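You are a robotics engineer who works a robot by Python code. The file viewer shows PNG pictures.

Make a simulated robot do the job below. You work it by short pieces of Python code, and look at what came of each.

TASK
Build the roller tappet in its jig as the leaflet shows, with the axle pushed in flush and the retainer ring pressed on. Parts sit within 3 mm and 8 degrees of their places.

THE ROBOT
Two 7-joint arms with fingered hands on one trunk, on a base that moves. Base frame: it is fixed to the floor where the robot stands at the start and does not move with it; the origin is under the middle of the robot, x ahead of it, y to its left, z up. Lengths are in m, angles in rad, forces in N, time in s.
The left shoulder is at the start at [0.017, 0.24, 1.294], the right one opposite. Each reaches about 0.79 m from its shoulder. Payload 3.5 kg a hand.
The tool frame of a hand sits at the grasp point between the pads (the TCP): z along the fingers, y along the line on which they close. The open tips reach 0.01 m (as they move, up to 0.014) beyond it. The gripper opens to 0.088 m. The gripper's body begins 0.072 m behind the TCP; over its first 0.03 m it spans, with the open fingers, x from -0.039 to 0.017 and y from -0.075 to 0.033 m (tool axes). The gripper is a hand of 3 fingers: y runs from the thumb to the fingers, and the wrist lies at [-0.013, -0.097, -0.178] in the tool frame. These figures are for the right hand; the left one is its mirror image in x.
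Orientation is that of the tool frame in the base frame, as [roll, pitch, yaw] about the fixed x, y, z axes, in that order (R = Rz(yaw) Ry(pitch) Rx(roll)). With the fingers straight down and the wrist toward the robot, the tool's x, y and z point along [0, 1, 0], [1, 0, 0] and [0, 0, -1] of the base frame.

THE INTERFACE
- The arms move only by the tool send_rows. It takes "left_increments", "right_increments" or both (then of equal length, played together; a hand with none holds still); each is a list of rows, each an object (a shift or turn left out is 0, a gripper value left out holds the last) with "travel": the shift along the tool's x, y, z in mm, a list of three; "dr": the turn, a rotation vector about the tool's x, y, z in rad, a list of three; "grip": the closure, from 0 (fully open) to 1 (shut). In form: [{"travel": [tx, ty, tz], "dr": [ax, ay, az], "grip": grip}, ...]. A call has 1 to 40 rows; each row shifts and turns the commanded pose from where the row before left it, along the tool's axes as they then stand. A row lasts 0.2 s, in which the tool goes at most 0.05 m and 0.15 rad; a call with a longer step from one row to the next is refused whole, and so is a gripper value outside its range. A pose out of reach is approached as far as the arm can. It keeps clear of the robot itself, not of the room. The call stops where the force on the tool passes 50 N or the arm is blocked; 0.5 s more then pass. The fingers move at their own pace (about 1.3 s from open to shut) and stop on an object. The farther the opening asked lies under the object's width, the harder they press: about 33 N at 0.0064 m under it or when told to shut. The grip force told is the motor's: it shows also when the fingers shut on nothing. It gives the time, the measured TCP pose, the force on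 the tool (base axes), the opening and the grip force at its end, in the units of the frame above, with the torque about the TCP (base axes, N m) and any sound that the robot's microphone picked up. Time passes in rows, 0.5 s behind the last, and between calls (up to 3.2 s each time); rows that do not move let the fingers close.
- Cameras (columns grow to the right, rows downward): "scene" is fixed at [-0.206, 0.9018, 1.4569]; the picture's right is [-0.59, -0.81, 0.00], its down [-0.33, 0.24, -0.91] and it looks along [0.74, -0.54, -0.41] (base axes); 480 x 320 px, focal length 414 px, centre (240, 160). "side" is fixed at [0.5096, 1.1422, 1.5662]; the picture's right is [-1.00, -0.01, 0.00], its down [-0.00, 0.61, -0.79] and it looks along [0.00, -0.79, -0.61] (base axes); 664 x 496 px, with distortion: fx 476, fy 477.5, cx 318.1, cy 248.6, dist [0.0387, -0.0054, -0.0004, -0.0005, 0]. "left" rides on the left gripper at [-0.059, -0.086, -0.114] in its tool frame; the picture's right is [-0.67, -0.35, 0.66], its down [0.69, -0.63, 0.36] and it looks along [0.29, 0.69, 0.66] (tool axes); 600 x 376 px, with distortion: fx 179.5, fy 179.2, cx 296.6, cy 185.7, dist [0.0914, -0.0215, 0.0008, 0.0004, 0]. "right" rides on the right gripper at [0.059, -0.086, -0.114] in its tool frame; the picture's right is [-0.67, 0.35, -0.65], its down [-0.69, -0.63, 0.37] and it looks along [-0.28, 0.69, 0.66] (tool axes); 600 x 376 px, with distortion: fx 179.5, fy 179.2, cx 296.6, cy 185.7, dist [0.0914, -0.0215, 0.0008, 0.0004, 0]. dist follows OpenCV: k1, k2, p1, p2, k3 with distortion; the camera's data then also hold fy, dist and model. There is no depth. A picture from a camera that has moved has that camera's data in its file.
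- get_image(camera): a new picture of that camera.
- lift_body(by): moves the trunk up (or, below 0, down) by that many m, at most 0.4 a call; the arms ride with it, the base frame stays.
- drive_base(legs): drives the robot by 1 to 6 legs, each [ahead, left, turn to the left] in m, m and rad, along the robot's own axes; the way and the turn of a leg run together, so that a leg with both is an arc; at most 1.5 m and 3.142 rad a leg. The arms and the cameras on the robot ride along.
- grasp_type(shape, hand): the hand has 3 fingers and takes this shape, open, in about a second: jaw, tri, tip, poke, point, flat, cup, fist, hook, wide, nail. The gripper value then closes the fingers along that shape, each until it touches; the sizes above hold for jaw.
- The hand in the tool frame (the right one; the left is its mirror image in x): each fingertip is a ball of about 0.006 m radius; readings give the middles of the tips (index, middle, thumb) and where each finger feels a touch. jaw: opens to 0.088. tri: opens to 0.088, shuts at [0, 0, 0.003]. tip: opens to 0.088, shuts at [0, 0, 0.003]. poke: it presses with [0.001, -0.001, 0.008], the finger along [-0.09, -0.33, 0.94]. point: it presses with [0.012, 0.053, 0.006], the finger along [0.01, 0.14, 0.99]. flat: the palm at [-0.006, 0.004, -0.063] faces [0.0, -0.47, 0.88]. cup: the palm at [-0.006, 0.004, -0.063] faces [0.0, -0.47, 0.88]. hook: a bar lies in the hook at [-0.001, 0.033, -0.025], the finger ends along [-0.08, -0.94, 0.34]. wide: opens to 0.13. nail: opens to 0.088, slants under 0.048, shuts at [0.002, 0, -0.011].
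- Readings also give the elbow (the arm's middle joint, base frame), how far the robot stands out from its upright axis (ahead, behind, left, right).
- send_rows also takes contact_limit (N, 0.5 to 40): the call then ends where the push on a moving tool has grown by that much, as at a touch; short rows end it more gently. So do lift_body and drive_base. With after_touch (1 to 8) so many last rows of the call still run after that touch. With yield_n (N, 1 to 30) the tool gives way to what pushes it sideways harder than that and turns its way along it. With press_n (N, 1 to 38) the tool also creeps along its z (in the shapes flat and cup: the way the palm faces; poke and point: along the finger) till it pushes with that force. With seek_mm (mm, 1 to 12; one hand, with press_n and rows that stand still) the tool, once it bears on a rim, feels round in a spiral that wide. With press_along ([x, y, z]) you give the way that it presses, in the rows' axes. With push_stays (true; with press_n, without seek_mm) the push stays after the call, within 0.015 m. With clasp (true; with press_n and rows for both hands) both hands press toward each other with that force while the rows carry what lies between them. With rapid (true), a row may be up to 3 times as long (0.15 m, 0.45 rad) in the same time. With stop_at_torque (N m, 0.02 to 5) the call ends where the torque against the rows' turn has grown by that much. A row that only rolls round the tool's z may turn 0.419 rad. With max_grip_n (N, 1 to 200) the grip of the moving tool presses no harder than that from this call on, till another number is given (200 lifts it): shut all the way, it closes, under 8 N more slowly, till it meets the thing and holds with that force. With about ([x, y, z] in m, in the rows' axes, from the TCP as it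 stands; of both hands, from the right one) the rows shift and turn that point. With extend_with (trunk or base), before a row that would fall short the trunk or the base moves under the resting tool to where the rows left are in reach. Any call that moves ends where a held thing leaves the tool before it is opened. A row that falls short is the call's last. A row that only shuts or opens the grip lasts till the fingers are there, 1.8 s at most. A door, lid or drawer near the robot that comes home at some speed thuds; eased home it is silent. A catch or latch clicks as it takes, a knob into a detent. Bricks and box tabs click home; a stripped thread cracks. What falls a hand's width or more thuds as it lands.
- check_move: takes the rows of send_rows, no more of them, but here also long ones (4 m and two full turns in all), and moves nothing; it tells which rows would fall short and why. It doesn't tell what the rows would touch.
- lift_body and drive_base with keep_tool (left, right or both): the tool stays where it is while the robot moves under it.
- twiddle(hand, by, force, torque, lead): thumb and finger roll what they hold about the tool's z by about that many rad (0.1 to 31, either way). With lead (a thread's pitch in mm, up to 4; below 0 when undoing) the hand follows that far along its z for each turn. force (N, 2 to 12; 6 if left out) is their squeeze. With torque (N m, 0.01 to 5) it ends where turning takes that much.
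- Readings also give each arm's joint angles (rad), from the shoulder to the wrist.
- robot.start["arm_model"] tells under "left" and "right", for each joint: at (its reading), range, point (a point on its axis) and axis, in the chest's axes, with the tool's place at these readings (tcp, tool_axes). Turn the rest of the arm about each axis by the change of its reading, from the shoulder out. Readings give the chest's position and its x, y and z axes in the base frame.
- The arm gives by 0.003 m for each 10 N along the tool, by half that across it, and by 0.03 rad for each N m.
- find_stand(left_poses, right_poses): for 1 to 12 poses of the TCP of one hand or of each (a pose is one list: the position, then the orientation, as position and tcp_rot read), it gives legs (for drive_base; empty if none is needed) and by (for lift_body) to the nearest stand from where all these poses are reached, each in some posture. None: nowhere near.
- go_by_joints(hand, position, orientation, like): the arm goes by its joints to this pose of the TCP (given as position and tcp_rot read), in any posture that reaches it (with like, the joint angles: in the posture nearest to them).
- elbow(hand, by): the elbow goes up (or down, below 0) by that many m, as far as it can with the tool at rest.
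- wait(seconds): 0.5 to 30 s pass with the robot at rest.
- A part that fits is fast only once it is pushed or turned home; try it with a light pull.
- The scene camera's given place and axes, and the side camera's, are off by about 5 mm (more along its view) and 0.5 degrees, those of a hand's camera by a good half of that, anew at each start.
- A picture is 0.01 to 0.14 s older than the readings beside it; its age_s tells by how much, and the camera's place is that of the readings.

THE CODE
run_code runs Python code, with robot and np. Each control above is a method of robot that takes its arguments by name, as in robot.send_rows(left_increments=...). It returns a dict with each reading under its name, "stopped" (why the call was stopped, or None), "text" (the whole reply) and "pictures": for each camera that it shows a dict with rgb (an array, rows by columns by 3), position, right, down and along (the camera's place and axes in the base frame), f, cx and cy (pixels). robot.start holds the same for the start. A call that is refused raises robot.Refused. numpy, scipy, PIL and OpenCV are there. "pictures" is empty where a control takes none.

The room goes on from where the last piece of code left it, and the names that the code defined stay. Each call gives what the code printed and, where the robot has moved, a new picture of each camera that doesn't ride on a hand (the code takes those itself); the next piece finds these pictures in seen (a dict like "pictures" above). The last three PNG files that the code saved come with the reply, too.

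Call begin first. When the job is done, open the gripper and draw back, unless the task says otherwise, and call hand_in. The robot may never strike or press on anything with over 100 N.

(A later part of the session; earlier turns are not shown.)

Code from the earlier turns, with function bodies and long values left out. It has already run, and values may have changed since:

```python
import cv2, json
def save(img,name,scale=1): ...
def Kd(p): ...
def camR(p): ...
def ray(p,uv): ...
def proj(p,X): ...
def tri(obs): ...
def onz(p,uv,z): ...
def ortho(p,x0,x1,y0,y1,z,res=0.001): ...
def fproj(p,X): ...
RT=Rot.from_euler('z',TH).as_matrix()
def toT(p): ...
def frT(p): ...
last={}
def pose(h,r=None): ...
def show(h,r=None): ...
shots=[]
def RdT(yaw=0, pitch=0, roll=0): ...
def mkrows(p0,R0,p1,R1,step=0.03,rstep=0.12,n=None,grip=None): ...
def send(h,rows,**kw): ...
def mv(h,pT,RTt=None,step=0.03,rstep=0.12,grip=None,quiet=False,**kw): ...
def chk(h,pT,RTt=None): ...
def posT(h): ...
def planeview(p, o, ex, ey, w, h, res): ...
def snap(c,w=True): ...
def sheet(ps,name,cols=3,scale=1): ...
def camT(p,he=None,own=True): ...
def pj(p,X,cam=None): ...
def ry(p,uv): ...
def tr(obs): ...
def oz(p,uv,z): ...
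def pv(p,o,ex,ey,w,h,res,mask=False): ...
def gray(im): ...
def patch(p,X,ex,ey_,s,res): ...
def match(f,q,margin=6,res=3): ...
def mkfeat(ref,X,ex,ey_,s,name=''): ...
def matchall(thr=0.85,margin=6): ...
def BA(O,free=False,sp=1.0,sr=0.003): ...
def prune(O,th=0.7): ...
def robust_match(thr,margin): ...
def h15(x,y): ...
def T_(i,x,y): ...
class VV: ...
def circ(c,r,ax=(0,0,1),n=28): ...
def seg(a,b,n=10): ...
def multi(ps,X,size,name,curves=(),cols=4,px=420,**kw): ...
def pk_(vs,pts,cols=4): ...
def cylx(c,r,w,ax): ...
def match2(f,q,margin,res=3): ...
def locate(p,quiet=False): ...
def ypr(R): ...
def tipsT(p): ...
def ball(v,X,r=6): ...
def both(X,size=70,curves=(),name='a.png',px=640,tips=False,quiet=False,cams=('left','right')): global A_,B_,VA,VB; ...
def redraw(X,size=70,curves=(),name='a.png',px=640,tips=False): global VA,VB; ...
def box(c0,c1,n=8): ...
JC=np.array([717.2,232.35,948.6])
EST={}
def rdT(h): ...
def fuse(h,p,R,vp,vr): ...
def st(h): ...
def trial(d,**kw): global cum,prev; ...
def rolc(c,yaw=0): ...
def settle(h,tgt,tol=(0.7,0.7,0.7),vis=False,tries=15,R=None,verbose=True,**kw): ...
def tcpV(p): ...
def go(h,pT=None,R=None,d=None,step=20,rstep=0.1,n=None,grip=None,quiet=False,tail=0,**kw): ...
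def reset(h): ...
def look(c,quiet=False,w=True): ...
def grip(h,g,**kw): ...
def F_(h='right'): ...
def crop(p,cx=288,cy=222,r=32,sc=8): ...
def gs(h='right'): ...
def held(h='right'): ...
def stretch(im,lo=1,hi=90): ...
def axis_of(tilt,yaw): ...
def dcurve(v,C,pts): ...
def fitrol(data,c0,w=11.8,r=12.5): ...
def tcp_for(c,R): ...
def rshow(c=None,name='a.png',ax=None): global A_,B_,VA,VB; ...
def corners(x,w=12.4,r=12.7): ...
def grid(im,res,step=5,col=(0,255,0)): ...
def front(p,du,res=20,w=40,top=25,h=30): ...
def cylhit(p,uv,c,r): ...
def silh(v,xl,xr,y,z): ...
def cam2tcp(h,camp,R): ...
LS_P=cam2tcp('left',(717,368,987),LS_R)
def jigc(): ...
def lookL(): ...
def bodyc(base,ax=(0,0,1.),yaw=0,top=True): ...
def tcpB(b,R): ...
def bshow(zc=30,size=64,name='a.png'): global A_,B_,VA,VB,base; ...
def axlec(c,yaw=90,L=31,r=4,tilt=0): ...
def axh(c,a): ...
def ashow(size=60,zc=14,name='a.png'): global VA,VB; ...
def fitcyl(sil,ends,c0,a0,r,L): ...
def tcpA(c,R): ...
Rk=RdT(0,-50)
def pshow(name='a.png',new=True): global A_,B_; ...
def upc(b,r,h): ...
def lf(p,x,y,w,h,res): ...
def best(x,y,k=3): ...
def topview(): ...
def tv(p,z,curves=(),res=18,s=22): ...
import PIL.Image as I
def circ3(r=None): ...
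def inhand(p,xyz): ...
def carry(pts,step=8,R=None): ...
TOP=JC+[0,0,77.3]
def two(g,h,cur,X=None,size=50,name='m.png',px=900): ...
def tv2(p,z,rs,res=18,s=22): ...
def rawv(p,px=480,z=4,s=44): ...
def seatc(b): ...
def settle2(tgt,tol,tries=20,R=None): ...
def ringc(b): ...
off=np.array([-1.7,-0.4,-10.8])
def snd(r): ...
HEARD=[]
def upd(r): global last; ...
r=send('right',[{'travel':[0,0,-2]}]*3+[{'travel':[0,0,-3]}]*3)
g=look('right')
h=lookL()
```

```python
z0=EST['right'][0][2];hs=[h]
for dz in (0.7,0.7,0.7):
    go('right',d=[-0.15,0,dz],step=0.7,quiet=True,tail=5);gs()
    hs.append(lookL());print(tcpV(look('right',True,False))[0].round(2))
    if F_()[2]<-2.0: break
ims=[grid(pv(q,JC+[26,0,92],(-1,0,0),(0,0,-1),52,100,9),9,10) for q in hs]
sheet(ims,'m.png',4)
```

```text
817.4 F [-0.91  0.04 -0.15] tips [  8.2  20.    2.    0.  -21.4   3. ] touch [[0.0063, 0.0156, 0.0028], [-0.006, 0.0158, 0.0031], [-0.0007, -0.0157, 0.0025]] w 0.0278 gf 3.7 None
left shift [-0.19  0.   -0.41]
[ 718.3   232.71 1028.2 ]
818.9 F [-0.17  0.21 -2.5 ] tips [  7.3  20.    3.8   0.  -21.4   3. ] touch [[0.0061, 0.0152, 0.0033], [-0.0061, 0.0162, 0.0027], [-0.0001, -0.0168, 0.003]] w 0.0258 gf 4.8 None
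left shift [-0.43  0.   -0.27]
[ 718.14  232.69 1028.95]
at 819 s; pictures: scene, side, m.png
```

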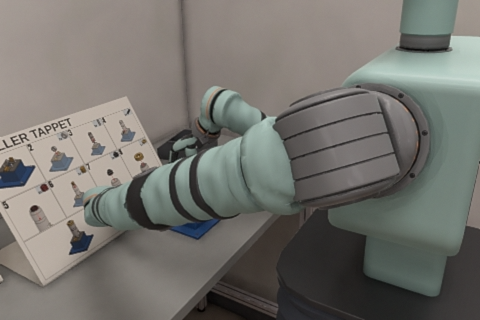

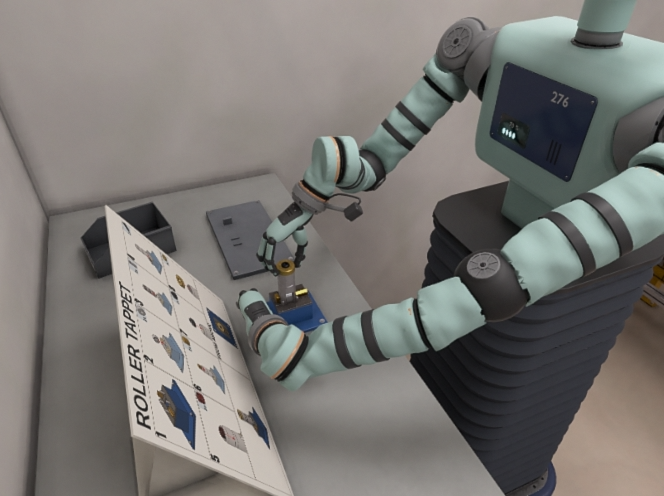

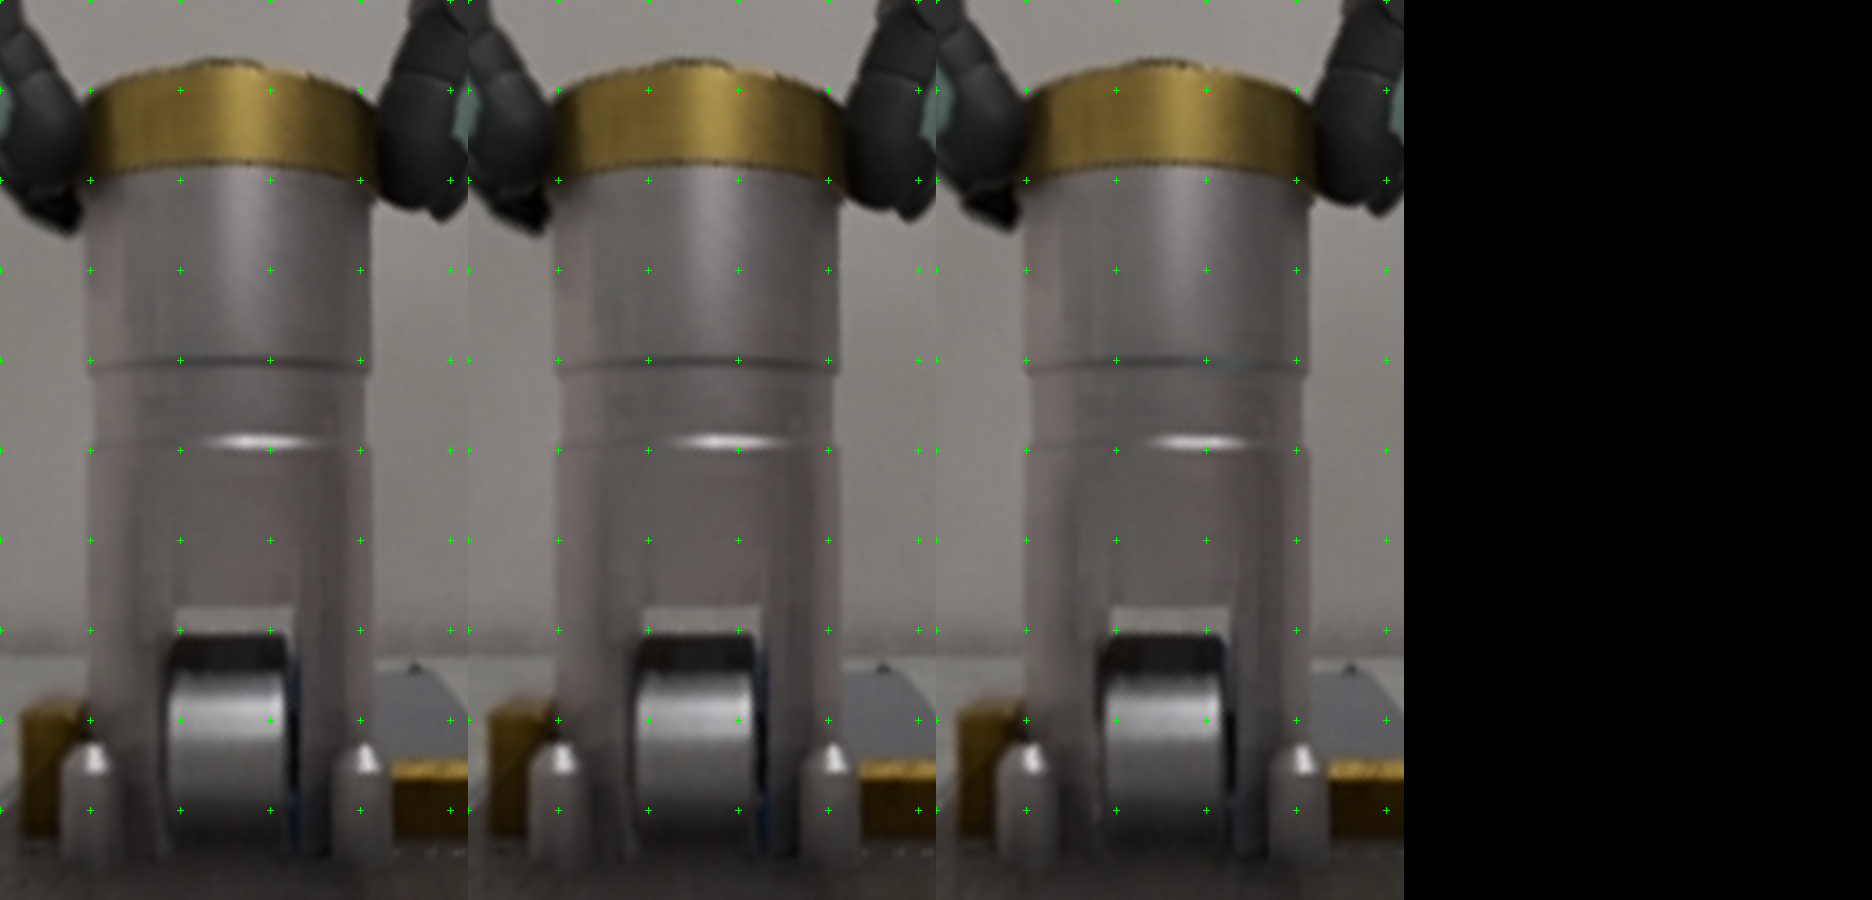

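```python
go('right',d=[0,0,-1.2],step=0.7,quiet=True,tail=3);gs()
grip('right',0.5)
go('right',d=[0,0,35],step=7,quiet=True);gs()
h=lookL()
p8=topview()
sheet([tv2(p8,79,[16.6]),grid(pv(h,JC+[44,0,88],(-1,0,0),(0,0,-1),88,88,9),9,10)],'m.png',2)
print(LS_P, EST['left'][0])
```

```text
820.0 F [-0.45  0.66  0.05] tips [  8.   19.9   3.1   0.  -21.4   3. ] touch [[0.0064, 0.0157, 0.0026], [-0.0056, 0.0156, 0.0025], [0.0003, -0.016, 0.0031]] w 0.0274 gf 3.1 None
right est [ 718.3  232.5 1028. ] [-0.01 -0.    0.08] read [ 718.4  231.7 1029.2] F [-0.6 -0.7  0.8] w 0.0438 gf 0.0 stop None
[('right_fingertips', [[0.0084, 0.0276, 0.0031], [-0.0078, 0.0275, 0.0032], [0.0006, -0.0283, 0.0027]])] []
822.8 F [0.22 0.01 0.2 ] tips [  8.4  27.6   3.1   0.6 -28.3   2.7] touch None w 0.0442 gf 0.0 None
left shift [-0.22  0.   -0.36]
locate right 37 shift [ 0.46 -0.94  0.52] rot [-1.   0.4  0.7] sd [0.07 0.07 0.1 ] med px 0.025
  tcpV [ 802.65  171.71 1030.79] ypr [ 0.04 -0.19 -0.19]
[ -5.3708   0.62   198.4197]
[798.6439 242.4385 950.2713] [798.6762 242.4495 950.076 ]
at 827 s; pictures: scene, side, m.png
```

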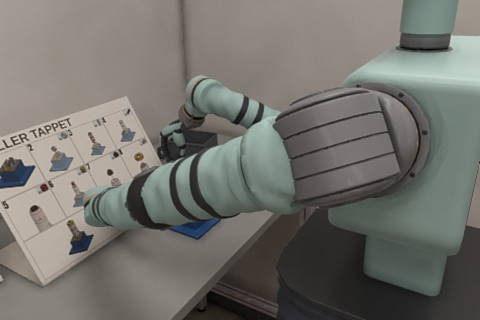

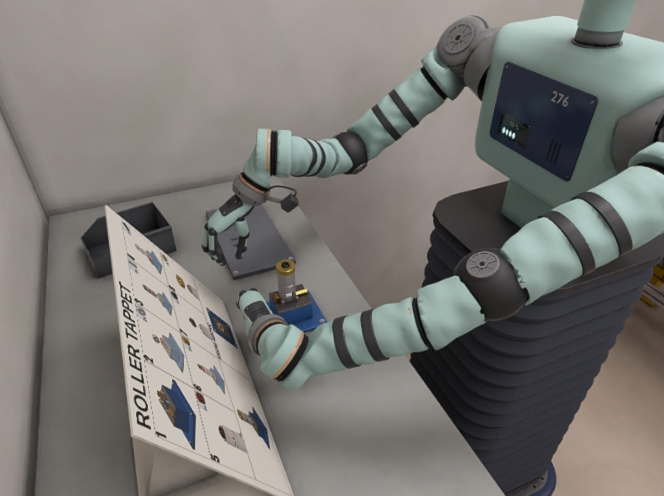

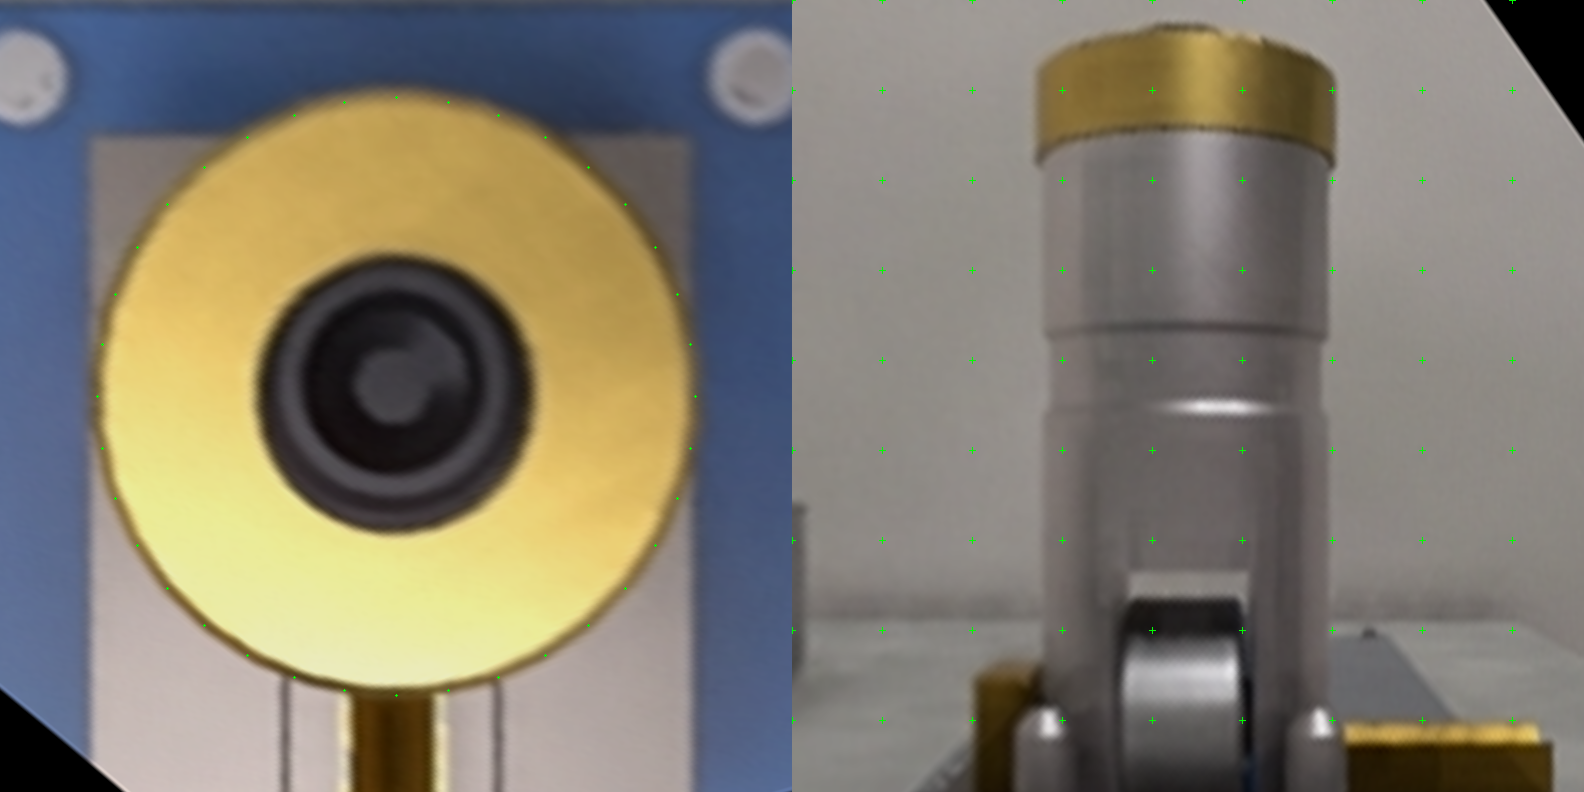

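```python
go('right',[770,130,1065],RdT(0),quiet=True)
go('right',[680,0,1100],RdT(0),grip=0.0)
Rv=RdT(0,-55);print('cam at',np.array([765,293,995])+Rv@np.array([-59,-86,-114]),'wrist',np.array([765,293,995])+Rv@np.array([13,-97,-178]))
go('left',LS_P+[0,70,20],step=10,contact_limit=5)
go('left',[760,340,1030],step=12,contact_limit=5)
chk('left',[740,340,1040],Rv)
```

```text
right est [ 679.9    0.2 1100.4] [-0.01 -0.01 -0.  ] read [ 679.7    0.8 1102. ] F [ 0.6 -1.  -0.8] w 0.0855 gf 0.1 stop None
cam at [622.2891 234.     989.9406] wrist [ 563.554   306.     1017.6389]
left est [798.6 312.5 970.2] [-79.81 -38.13  -0.04] read [798.5 312.6 969.7] F [-0.1  0.4 -0.5] w 0.0804 gf 0.1 stop None
left est [ 759.8  340.  1030. ] [-79.81 -38.13  -0.04] read [ 758.7  340.1 1029.7] F [-0.2  0.2 -0.4] w 0.0804 gf 0.0 stop None
every row is in reach
left fingertips at the last pose, as now bent (base frame): [[0.512, 0.582, 1.064], [0.507, 0.593, 1.063], [0.552, 0.585, 1.062]]
at 839 s; pictures: scene, side
```

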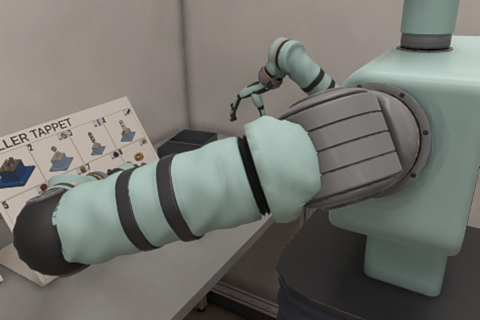

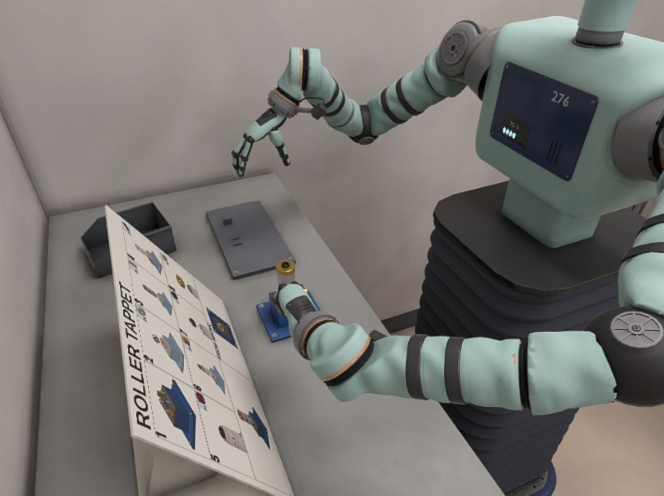

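```python
go('left',[740,360,1060],Rv,step=15,rstep=0.08)
go('left',[760,300,1005],Rv,step=8,contact_limit=3)
q=look('left');print(camT(q)[0]-JC)
I.fromarray(q['rgb']).resize((1500,940),I.BICUBIC).save('r.png')
v=VV(q,JC+[-16,0,14],56,900)
sheet([stretch(v.im,0.5,99.5)],'m.png',1)
```

```text
left est [ 740.   359.8 1059.9] [ -0.06 -54.98  -0.02] read [ 740.   358.8 1059.1] F [-0.1  0.6 -0.3] w 0.0804 gf 0.0 stop None
left est [ 760.3  300.  1004.9] [  0.04 -54.98   0.04] read [ 761.8  300.1 1004.1] F [ 0.1  0.8 -0.7] w 0.0804 gf 0.2 stop None
locate left 36 shift [ 0.09  1.37 -0.45] rot [0.7 2.3 0.6] sd [0.07 0.09 0.09] med px 0.032
  tcpV [ 759.56  300.94 1006.5 ] ypr [  0.11 -54.79   0.21]
[-104.4626    4.3255   50.3472]
at 848 s; pictures: scene, side, r.png, m.png
```

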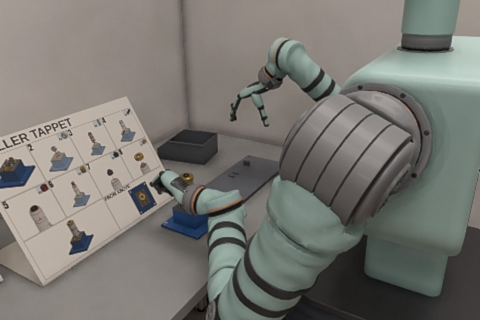

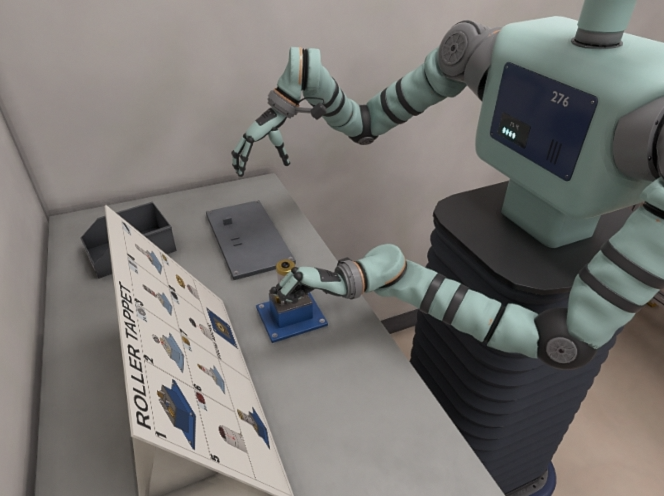

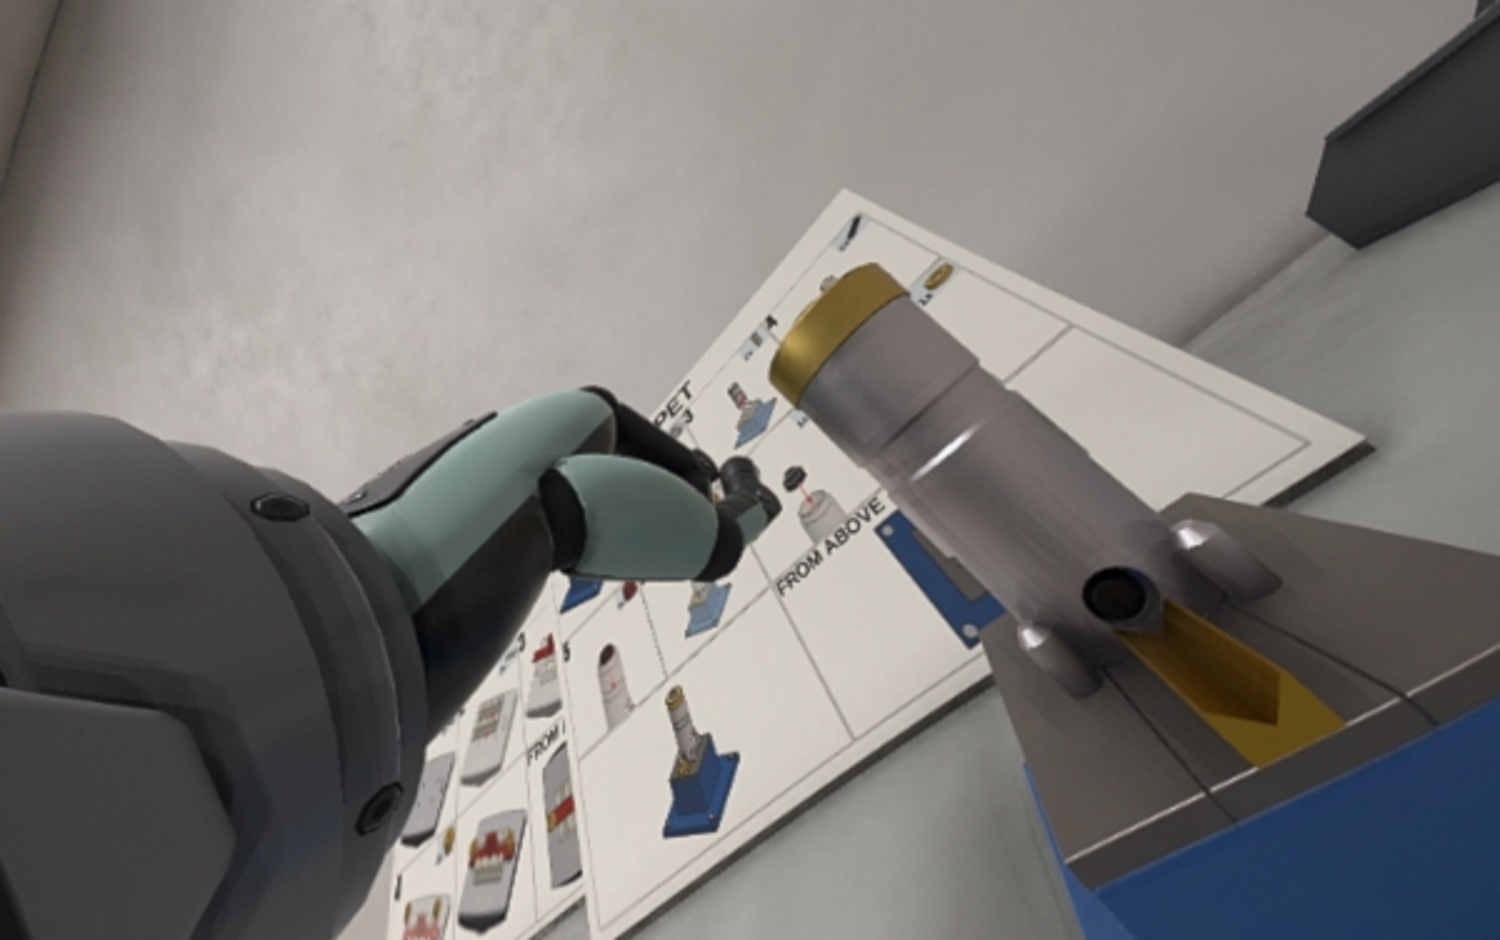

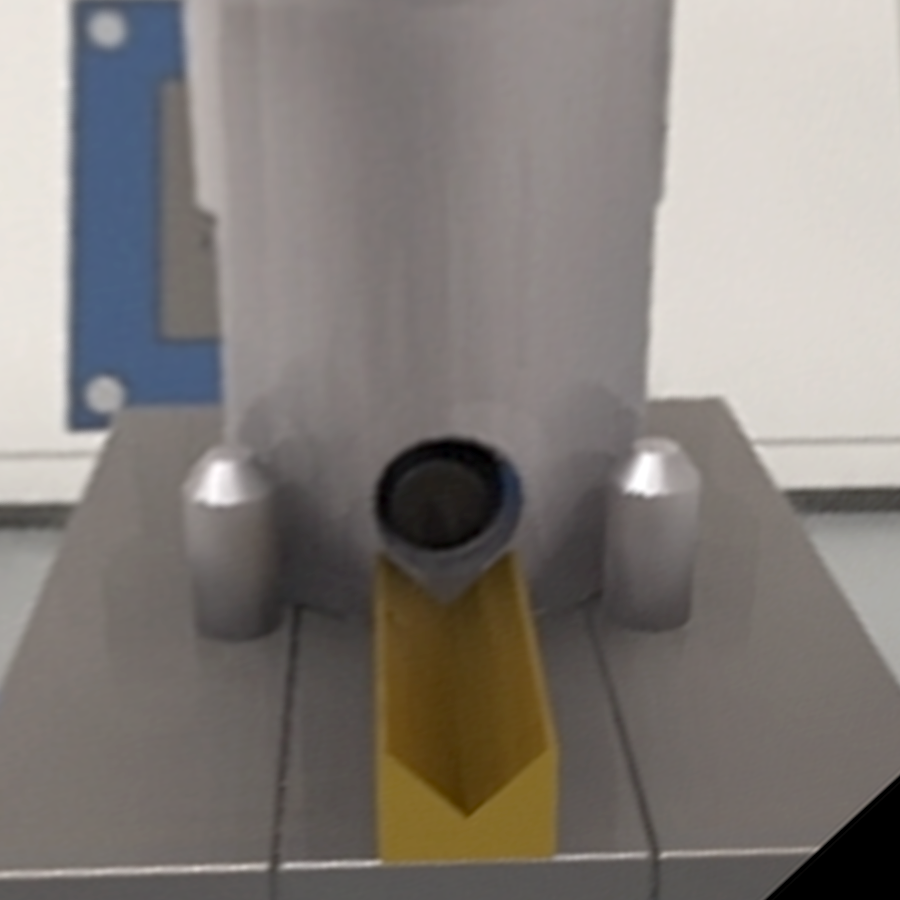

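```python
for p in shots[195:252]:
    if p['cam']=='right':
        P,R=p['tcp'];o=toT(P)*1000;Rt=RT.T@R
        print(p['id'],(o-JC).round(1),ypr(Rt),'idx',(o+Rt@(p['tips'][0]*1000)-JC).round(1),'th',(o+Rt@(p['tips'][2]*1000)-JC).round(1))
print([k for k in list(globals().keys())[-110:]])
```

```text
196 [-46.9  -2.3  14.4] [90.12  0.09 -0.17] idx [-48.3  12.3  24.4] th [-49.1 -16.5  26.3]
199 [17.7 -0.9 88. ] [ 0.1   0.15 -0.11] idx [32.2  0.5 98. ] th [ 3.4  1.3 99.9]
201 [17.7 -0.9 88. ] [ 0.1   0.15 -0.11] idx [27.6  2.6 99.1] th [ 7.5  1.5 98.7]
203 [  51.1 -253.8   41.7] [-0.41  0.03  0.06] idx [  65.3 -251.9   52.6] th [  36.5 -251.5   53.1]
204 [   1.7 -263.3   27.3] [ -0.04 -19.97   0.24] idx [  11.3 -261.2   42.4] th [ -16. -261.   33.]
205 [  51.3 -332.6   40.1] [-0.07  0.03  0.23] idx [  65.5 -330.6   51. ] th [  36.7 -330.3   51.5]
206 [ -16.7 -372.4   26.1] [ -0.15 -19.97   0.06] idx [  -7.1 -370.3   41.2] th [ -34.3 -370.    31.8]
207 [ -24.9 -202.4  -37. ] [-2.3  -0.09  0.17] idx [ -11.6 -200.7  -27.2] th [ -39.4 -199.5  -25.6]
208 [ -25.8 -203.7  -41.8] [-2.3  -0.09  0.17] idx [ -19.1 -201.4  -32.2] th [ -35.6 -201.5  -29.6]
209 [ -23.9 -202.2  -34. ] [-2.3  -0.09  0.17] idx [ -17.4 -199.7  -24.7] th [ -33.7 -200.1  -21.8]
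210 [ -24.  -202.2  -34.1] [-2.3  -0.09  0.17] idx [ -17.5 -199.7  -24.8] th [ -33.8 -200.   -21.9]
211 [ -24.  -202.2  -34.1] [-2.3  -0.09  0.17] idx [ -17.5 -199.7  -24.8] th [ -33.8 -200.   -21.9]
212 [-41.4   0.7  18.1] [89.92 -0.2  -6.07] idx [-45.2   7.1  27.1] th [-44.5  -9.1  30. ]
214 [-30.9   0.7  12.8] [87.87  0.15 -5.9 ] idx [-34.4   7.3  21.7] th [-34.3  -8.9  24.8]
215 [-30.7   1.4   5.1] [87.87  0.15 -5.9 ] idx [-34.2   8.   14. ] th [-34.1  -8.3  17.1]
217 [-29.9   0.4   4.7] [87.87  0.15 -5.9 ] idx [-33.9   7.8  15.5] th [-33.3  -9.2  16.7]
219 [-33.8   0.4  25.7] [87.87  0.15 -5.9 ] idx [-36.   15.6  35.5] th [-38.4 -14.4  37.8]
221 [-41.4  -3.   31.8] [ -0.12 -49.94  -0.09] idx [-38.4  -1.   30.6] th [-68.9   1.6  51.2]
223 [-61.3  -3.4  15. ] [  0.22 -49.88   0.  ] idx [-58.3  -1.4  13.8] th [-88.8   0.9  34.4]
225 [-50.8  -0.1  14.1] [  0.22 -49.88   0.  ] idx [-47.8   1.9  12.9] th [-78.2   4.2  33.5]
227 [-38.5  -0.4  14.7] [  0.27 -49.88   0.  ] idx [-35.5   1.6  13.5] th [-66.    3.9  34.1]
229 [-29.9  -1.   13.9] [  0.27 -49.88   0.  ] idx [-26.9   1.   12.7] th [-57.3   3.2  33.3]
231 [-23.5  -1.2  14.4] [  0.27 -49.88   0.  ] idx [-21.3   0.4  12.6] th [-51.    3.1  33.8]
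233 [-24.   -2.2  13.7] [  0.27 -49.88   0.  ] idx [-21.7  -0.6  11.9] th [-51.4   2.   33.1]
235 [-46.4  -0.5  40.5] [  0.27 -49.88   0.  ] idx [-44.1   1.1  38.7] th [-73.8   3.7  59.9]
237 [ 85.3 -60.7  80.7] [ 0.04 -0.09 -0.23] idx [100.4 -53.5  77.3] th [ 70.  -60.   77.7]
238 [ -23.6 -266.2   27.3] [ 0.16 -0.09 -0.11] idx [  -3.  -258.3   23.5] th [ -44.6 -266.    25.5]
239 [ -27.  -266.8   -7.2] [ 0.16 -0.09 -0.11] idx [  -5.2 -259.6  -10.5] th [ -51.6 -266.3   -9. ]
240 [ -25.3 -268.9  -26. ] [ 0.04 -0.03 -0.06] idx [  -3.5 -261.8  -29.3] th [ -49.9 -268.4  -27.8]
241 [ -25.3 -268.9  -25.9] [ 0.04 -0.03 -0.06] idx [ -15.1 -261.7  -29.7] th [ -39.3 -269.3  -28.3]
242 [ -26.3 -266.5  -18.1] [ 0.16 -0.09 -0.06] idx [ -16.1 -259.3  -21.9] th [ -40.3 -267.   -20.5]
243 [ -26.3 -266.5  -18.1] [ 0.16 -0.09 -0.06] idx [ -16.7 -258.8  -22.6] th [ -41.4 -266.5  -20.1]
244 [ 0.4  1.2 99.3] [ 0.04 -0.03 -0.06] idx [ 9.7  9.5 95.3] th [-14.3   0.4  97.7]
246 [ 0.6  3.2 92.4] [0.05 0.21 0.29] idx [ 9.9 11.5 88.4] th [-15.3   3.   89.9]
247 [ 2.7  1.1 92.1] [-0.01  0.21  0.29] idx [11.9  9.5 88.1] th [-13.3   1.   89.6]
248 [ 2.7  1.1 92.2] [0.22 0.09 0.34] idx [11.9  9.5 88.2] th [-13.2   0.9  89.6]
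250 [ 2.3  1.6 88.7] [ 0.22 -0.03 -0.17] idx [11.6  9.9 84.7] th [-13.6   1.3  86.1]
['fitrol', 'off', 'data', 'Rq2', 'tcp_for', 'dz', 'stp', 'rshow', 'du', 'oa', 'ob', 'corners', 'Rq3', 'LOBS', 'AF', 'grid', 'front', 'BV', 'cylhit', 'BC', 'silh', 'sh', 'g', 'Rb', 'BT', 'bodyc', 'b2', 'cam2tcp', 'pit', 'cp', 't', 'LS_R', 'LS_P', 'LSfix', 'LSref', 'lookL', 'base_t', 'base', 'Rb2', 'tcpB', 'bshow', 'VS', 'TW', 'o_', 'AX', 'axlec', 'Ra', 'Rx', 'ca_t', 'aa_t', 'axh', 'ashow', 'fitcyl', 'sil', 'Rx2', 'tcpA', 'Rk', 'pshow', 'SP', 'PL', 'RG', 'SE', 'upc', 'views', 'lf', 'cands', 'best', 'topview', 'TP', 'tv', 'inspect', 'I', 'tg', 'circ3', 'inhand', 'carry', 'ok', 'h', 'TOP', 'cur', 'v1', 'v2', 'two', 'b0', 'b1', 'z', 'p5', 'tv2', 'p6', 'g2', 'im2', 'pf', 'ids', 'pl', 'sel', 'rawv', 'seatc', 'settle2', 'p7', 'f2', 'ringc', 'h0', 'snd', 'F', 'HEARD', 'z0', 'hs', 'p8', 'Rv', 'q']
at 848 s; pictures: none, as the robot has not moved
```

```python
print(ypr(Rk))
for i in (225,227,229,231,233): print(i,'fix' in shots[i],(tcpV(shots[i])[0]-JC).round(2),(tipsT(shots[i])[0]-JC).round(2))
ims=[grid(stretch(pv(shots[i],JC+[26,0,40],(-1,0,0),(0,0,-1),70,44,9),0.5,99.5).copy(),9,10) for i in (230,232,234)]
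ims+=[cv2.resize(stretch(VV(shots[i],JC+[-16,0,10],50,630).im,0.5,99.5)[117:513],(630,396)) for i in (229,231,233)]
sheet(ims,'m.png',3)
```

```text
[  0. -50.   0.]
225 True [-50.86  -1.13  14.49] [-47.84   0.88  13.26]
227 True [-38.8   -1.83  15.56] [-35.79   0.18  14.33]
229 True [-30.28  -1.5   15.17] [-27.27   0.51  13.94]
231 True [-25.46  -1.69  14.26] [-23.18  -0.09  12.47]
233 True [-23.72  -2.02  14.51] [-21.44  -0.42  12.72]
at 848 s; pictures: m.png
```

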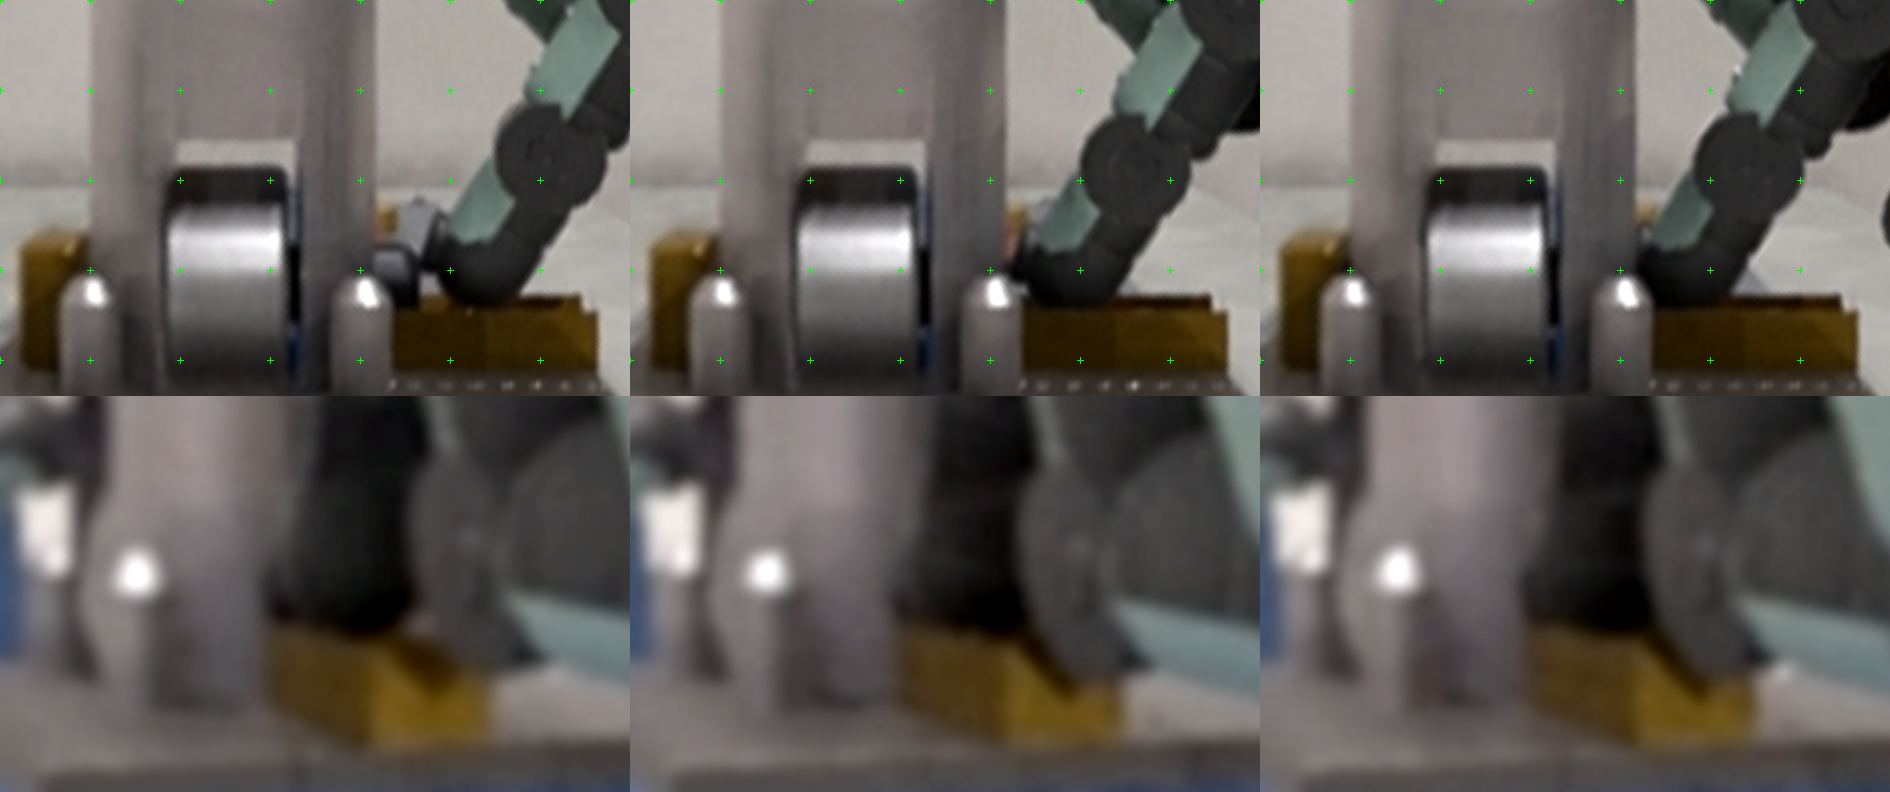

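```python
go('left',[740,370,1060],Rv,step=10,contact_limit=5)
go('left',[680,500,1120],RdT(-20,-30),step=20)
upd(robot.grasp_type(shape='poke',hand='right'));gs();print(np.array(last['right_fingertips'])*1000, shots[227]['tips']*1000)
go('right',JC+[-75,-60,120],Rk,step=20)
go('right',JC+[-55,-1.7,45],Rk,step=10,contact_limit=3)
p,e,ok=settle2(JC+[-40,-1.7,24],np.array([0.8,0.6,0.8]),tries=4,R=Rk)
print((tipsT(p)-JC).round(1))
VB=VV(p,JC+[-25,0,14],70,800);sheet([stretch(VB.im,0.5,99)],'m.png',1)
```

```text
left est [ 740.1  370.  1060. ] [ -0.02 -54.99   0.01] read [ 740.9  370.3 1060. ] F [ 0.4 -0.8  0.1] w 0.0804 gf 0.1 stop None
left est [ 680.1  500.2 1119.9] [-20.   -30.01   0.02] read [ 680.4  500.9 1119.4] F [-0.6 -0.1 -0.2] w 0.0804 gf 0.1 stop None
855.7 F [-1.03  0.65  0.1 ] tips [  2.6  -3.7   1.4  13.2   4.2 -30.7] touch None w 0.0001 gf 0.1 None
[[  2.6  -3.7   1.4]
 [ -7.4  -2.9 -35.7]
 [ 13.2   4.2 -30.7]] [[  2.    1.    3.1]
 [ -8.   -2.9 -38.8]
 [  4.4  -2.8 -33.5]]
right est [ 642.3  171.9 1068.5] [  0.01 -49.97  -0.1 ] read [ 642.4  171.  1068.3] F [-0.7 -0.   0.9] w 0.0001 gf 0.2 stop None
right est [661.8 230.8 993.6] [  0.02 -49.98  -0.12] read [660.9 231.  993.6] F [-0.4 -1.6  0.2] w 0.0001 gf 0.0 stop None
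settle2 2 [-0.06  0.09  0.65] [-0.41 -0.02 -0.24]
[[-38.2   1.   22.8]
 [-71.6 -10.4  48.5]
 [-68.4   2.4  44.4]]
at 866 s; pictures: scene, side, m.png
```

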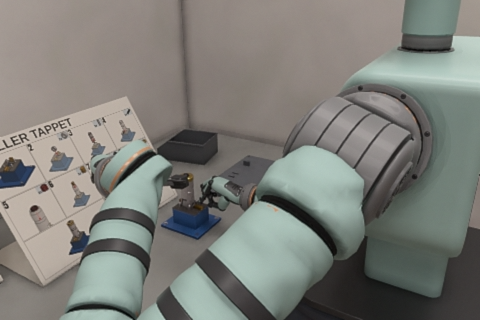

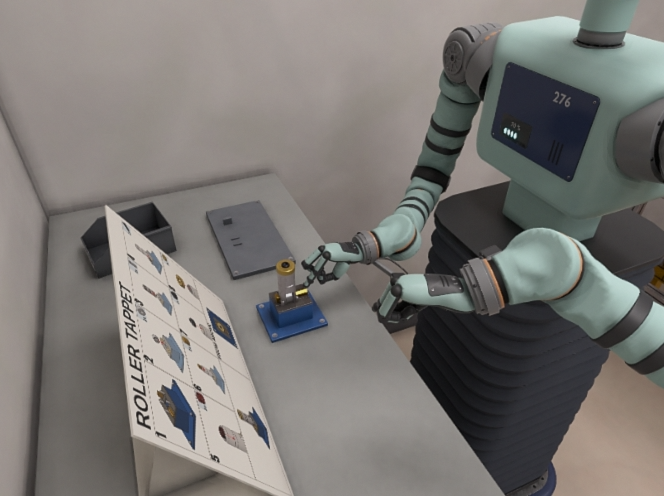

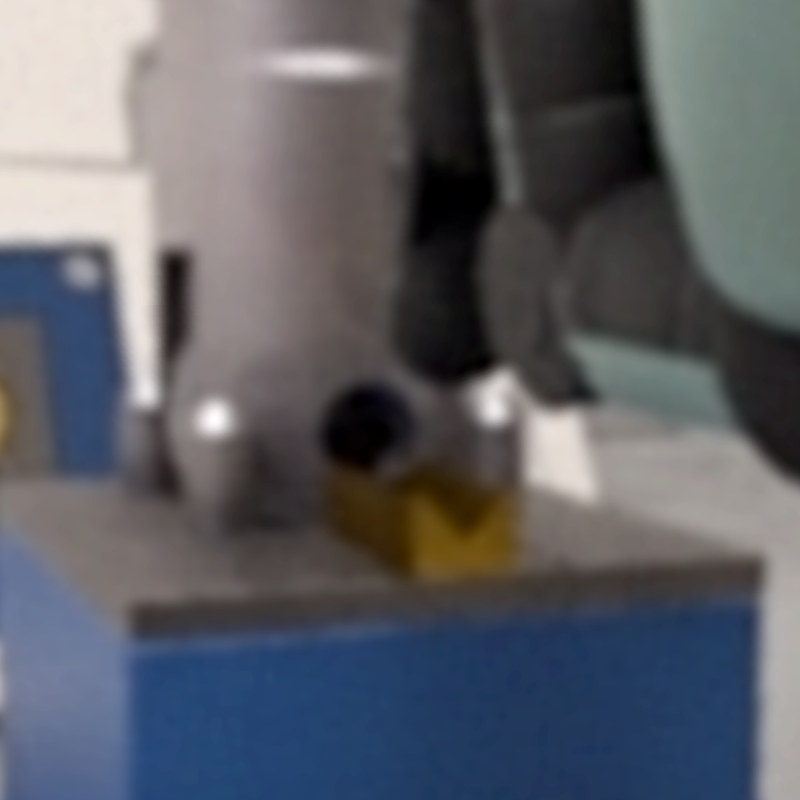

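```python
go('right',JC+[-31,-1.9,14.6],Rk,step=3,contact_limit=3)
p,e,ok=settle2(JC+[-27,-1.9,14.3],np.array([0.7,0.35,0.35]),tries=10,R=Rk);gs()
u0=EST['right'][0].copy()
for k in range(14):
    r=send('right',[{'travel':list(Rk.T@np.array([0.7,0,0]))},{},{},{}])
    p=look('right',True,False)
    t=last.get('right_touch');o,R=tcpV(p)
    print(k,(o-JC).round(2),F_(),None if t is None or t[0] is None else (o+R@np.array(t[0])*1000-JC).round(1),r['stopped'])
    if r['stopped'] or F_()[0]<-7.5: break
pushed=k+1
upd(robot.wait(seconds=1));gs()
VB=VV(p,JC+[-25,0,14],70,800);sheet([stretch(VB.im,0.5,99)],'m.png',1)
```

```text
right est [686.3 230.5 963.1] [ -0.   -50.     0.01] read [687.1 231.3 962.2] F [0.4 0.9 0.3] w 0.0001 gf 0.0 stop None
settle2 6 [-0.27 -0.29 -0.12] [-0.02  0.25  0.02]
874.2 F [-0.02  0.25  0.02] tips [  1.8   0.7   3.7   4.1  -3.2 -34.4] touch None w 0.0001 gf 0.0 None
0 [-26.64  -2.65  14.7 ] [ 0.14 -0.31 -0.13] None None
1 [-25.68  -1.89  14.18] [-0.3  -0.12 -0.1 ] None None
2 [-25.7   -1.87  14.15] [-0.3   0.05  0.27] None None
3 [-25.08  -2.42  14.72] [ 0.16  0.29 -0.24] None None
4 [-23.71  -2.35  14.27] [-0.27 -0.02  0.33] [-21.6  -4.5   8.4] None
5 [-23.55  -2.41  14.35] [-0.02  0.23  0.28] [-22.1  -1.9   8.3] None
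6 [-24.1   -2.24  14.24] [-0.07 -0.14  0.66] [-16.7   1.3  10.5] None
7 [-23.    -1.94  14.69] [-2.18 -0.37  0.08] [-15.6   2.   10.5] None
8 [-22.23  -1.87  14.84] [-3.62 -1.35  0.96] [-15.    1.7  10.3] None
9 [-22.87  -1.72  14.66] [-4.79 -1.24  0.46] [-14.6   2.2   9.9] None
10 [-22.56  -1.85  14.67] [-5.55 -0.01  0.11] [-15.3   1.9  11.3] None
11 [-22.79  -1.84  14.95] [-7.02 -0.16  0.18] [-13.9   2.1  11.5] None
12 [-22.51  -1.88  15.02] [-7.72  0.36 -0.57] [-15.3   1.6  11. ] None
888.8 F [-8.34  0.91 -0.54] tips [  1.1   0.7   2.4   4.1  -3.2 -34.4] touch [[0.0038, 0.0026, 0.0082], None, None] w 0.0001 gf 0.1 None
at 889 s; pictures: scene, side, m.png
```

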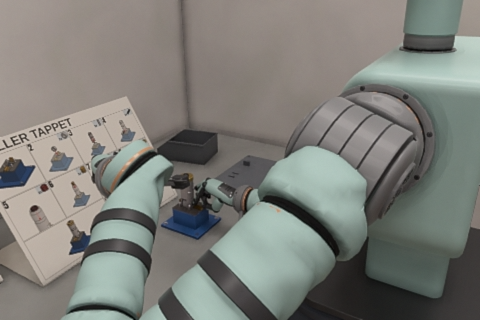

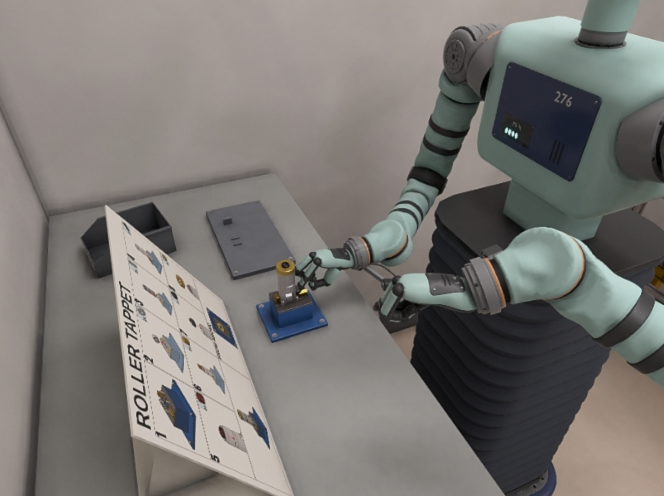

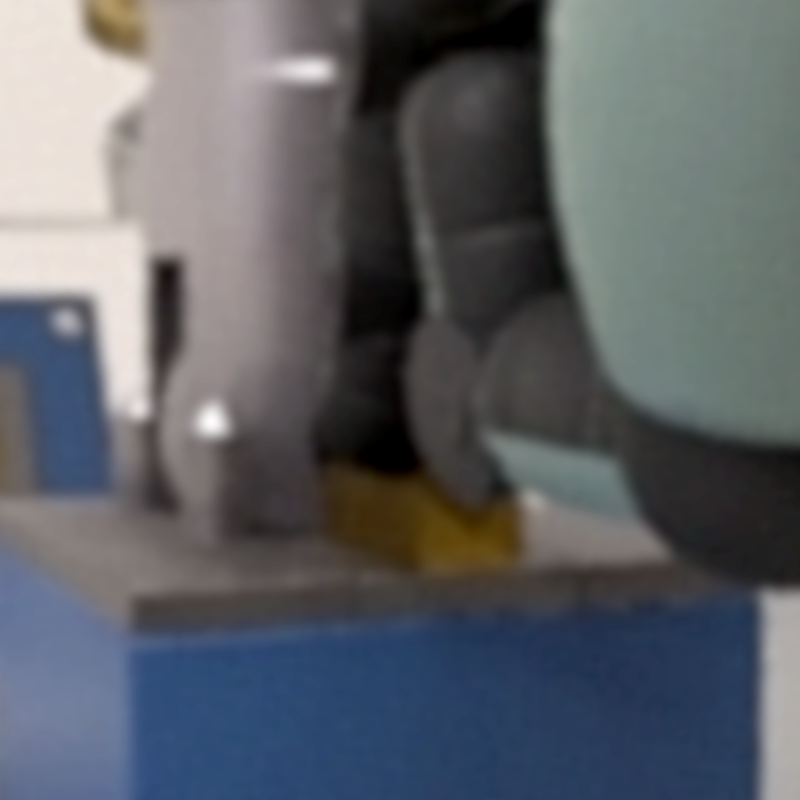

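```python
send('right',[{'travel':list(Rk.T@np.array([-2.5,0,0]))}]*4+[{'travel':list(Rk.T@np.array([-4,0,1.5]))}]*3);reset('right');gs()
go('right',JC+[-55,-1.7,45],Rk,step=6)
go('right',JC+[-50,-45,40],Rk,step=8,contact_limit=3)
p=look('right')
A1=VV(p,JC+[0,0,36],120,800)
go('right',JC+[-75,-70,120],Rk,step=15)
upd(robot.grasp_type(shape='jaw',hand='right'))
go('right',[700,60,1090],RdT(0),step=20)
p9=topview()
sheet([stretch(A1.im,0.5,99.5),tv2(p9,79,[16.6],res=18,s=22.2)[:800,:800] if False else cv2.resize(tv2(p9,79,[16.6]),(800,800))],'m.png',2)
print(HEARD)
```

```text
890.6 F [ 0.18 -0.08  0.1 ] tips [  2.3  -0.2   3.5   4.1  -3.2 -34.4] touch None w 0.0001 gf 0.0 None
right est [662.6 230.7 993.8] [ -0.09 -50.06   0.18] read [663.  230.8 994. ] F [-0.3  0.8  0. ] w 0.0001 gf 0.0 stop None
right est [667.4 187.1 988.7] [ -0.1  -50.08   0.15] read [667.7 186.6 988.9] F [0.2 0.5 0.9] w 0.0001 gf 0.0 stop None
locate right 73 shift [-0.01  0.55  1.23] rot [ 1.4  0.4 -0.7] sd [0.11 0.1  0.13] med px 0.045
  tcpV [667.05 186.6  989.89] ypr [ -0.28 -50.16   0.48]
right est [ 642.1  162.3 1068.5] [  0.01 -50.01  -0.01] read [ 641.8  162.  1067.9] F [ 0.4 -0.2  0.7] w 0.0001 gf 0.0 stop None
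right est [ 700.    59.9 1089.9] [ 0.01 -0.03 -0.05] read [ 700.2   59.5 1089.7] F [ 0.9 -0.5  0.3] w 0.0813 gf 0.0 stop None
locate right 42 shift [-0.09  0.02 -0.1 ] rot [-1.   0.1  1.4] sd [0.06 0.05 0.09] med px 0.029
  tcpV [ 803.21  171.21 1029.15] ypr [ 0.07 -0.18 -0.51]
[ -4.8151   0.7034 196.463 ]
[]
at 905 s; pictures: scene, side, m.png
```

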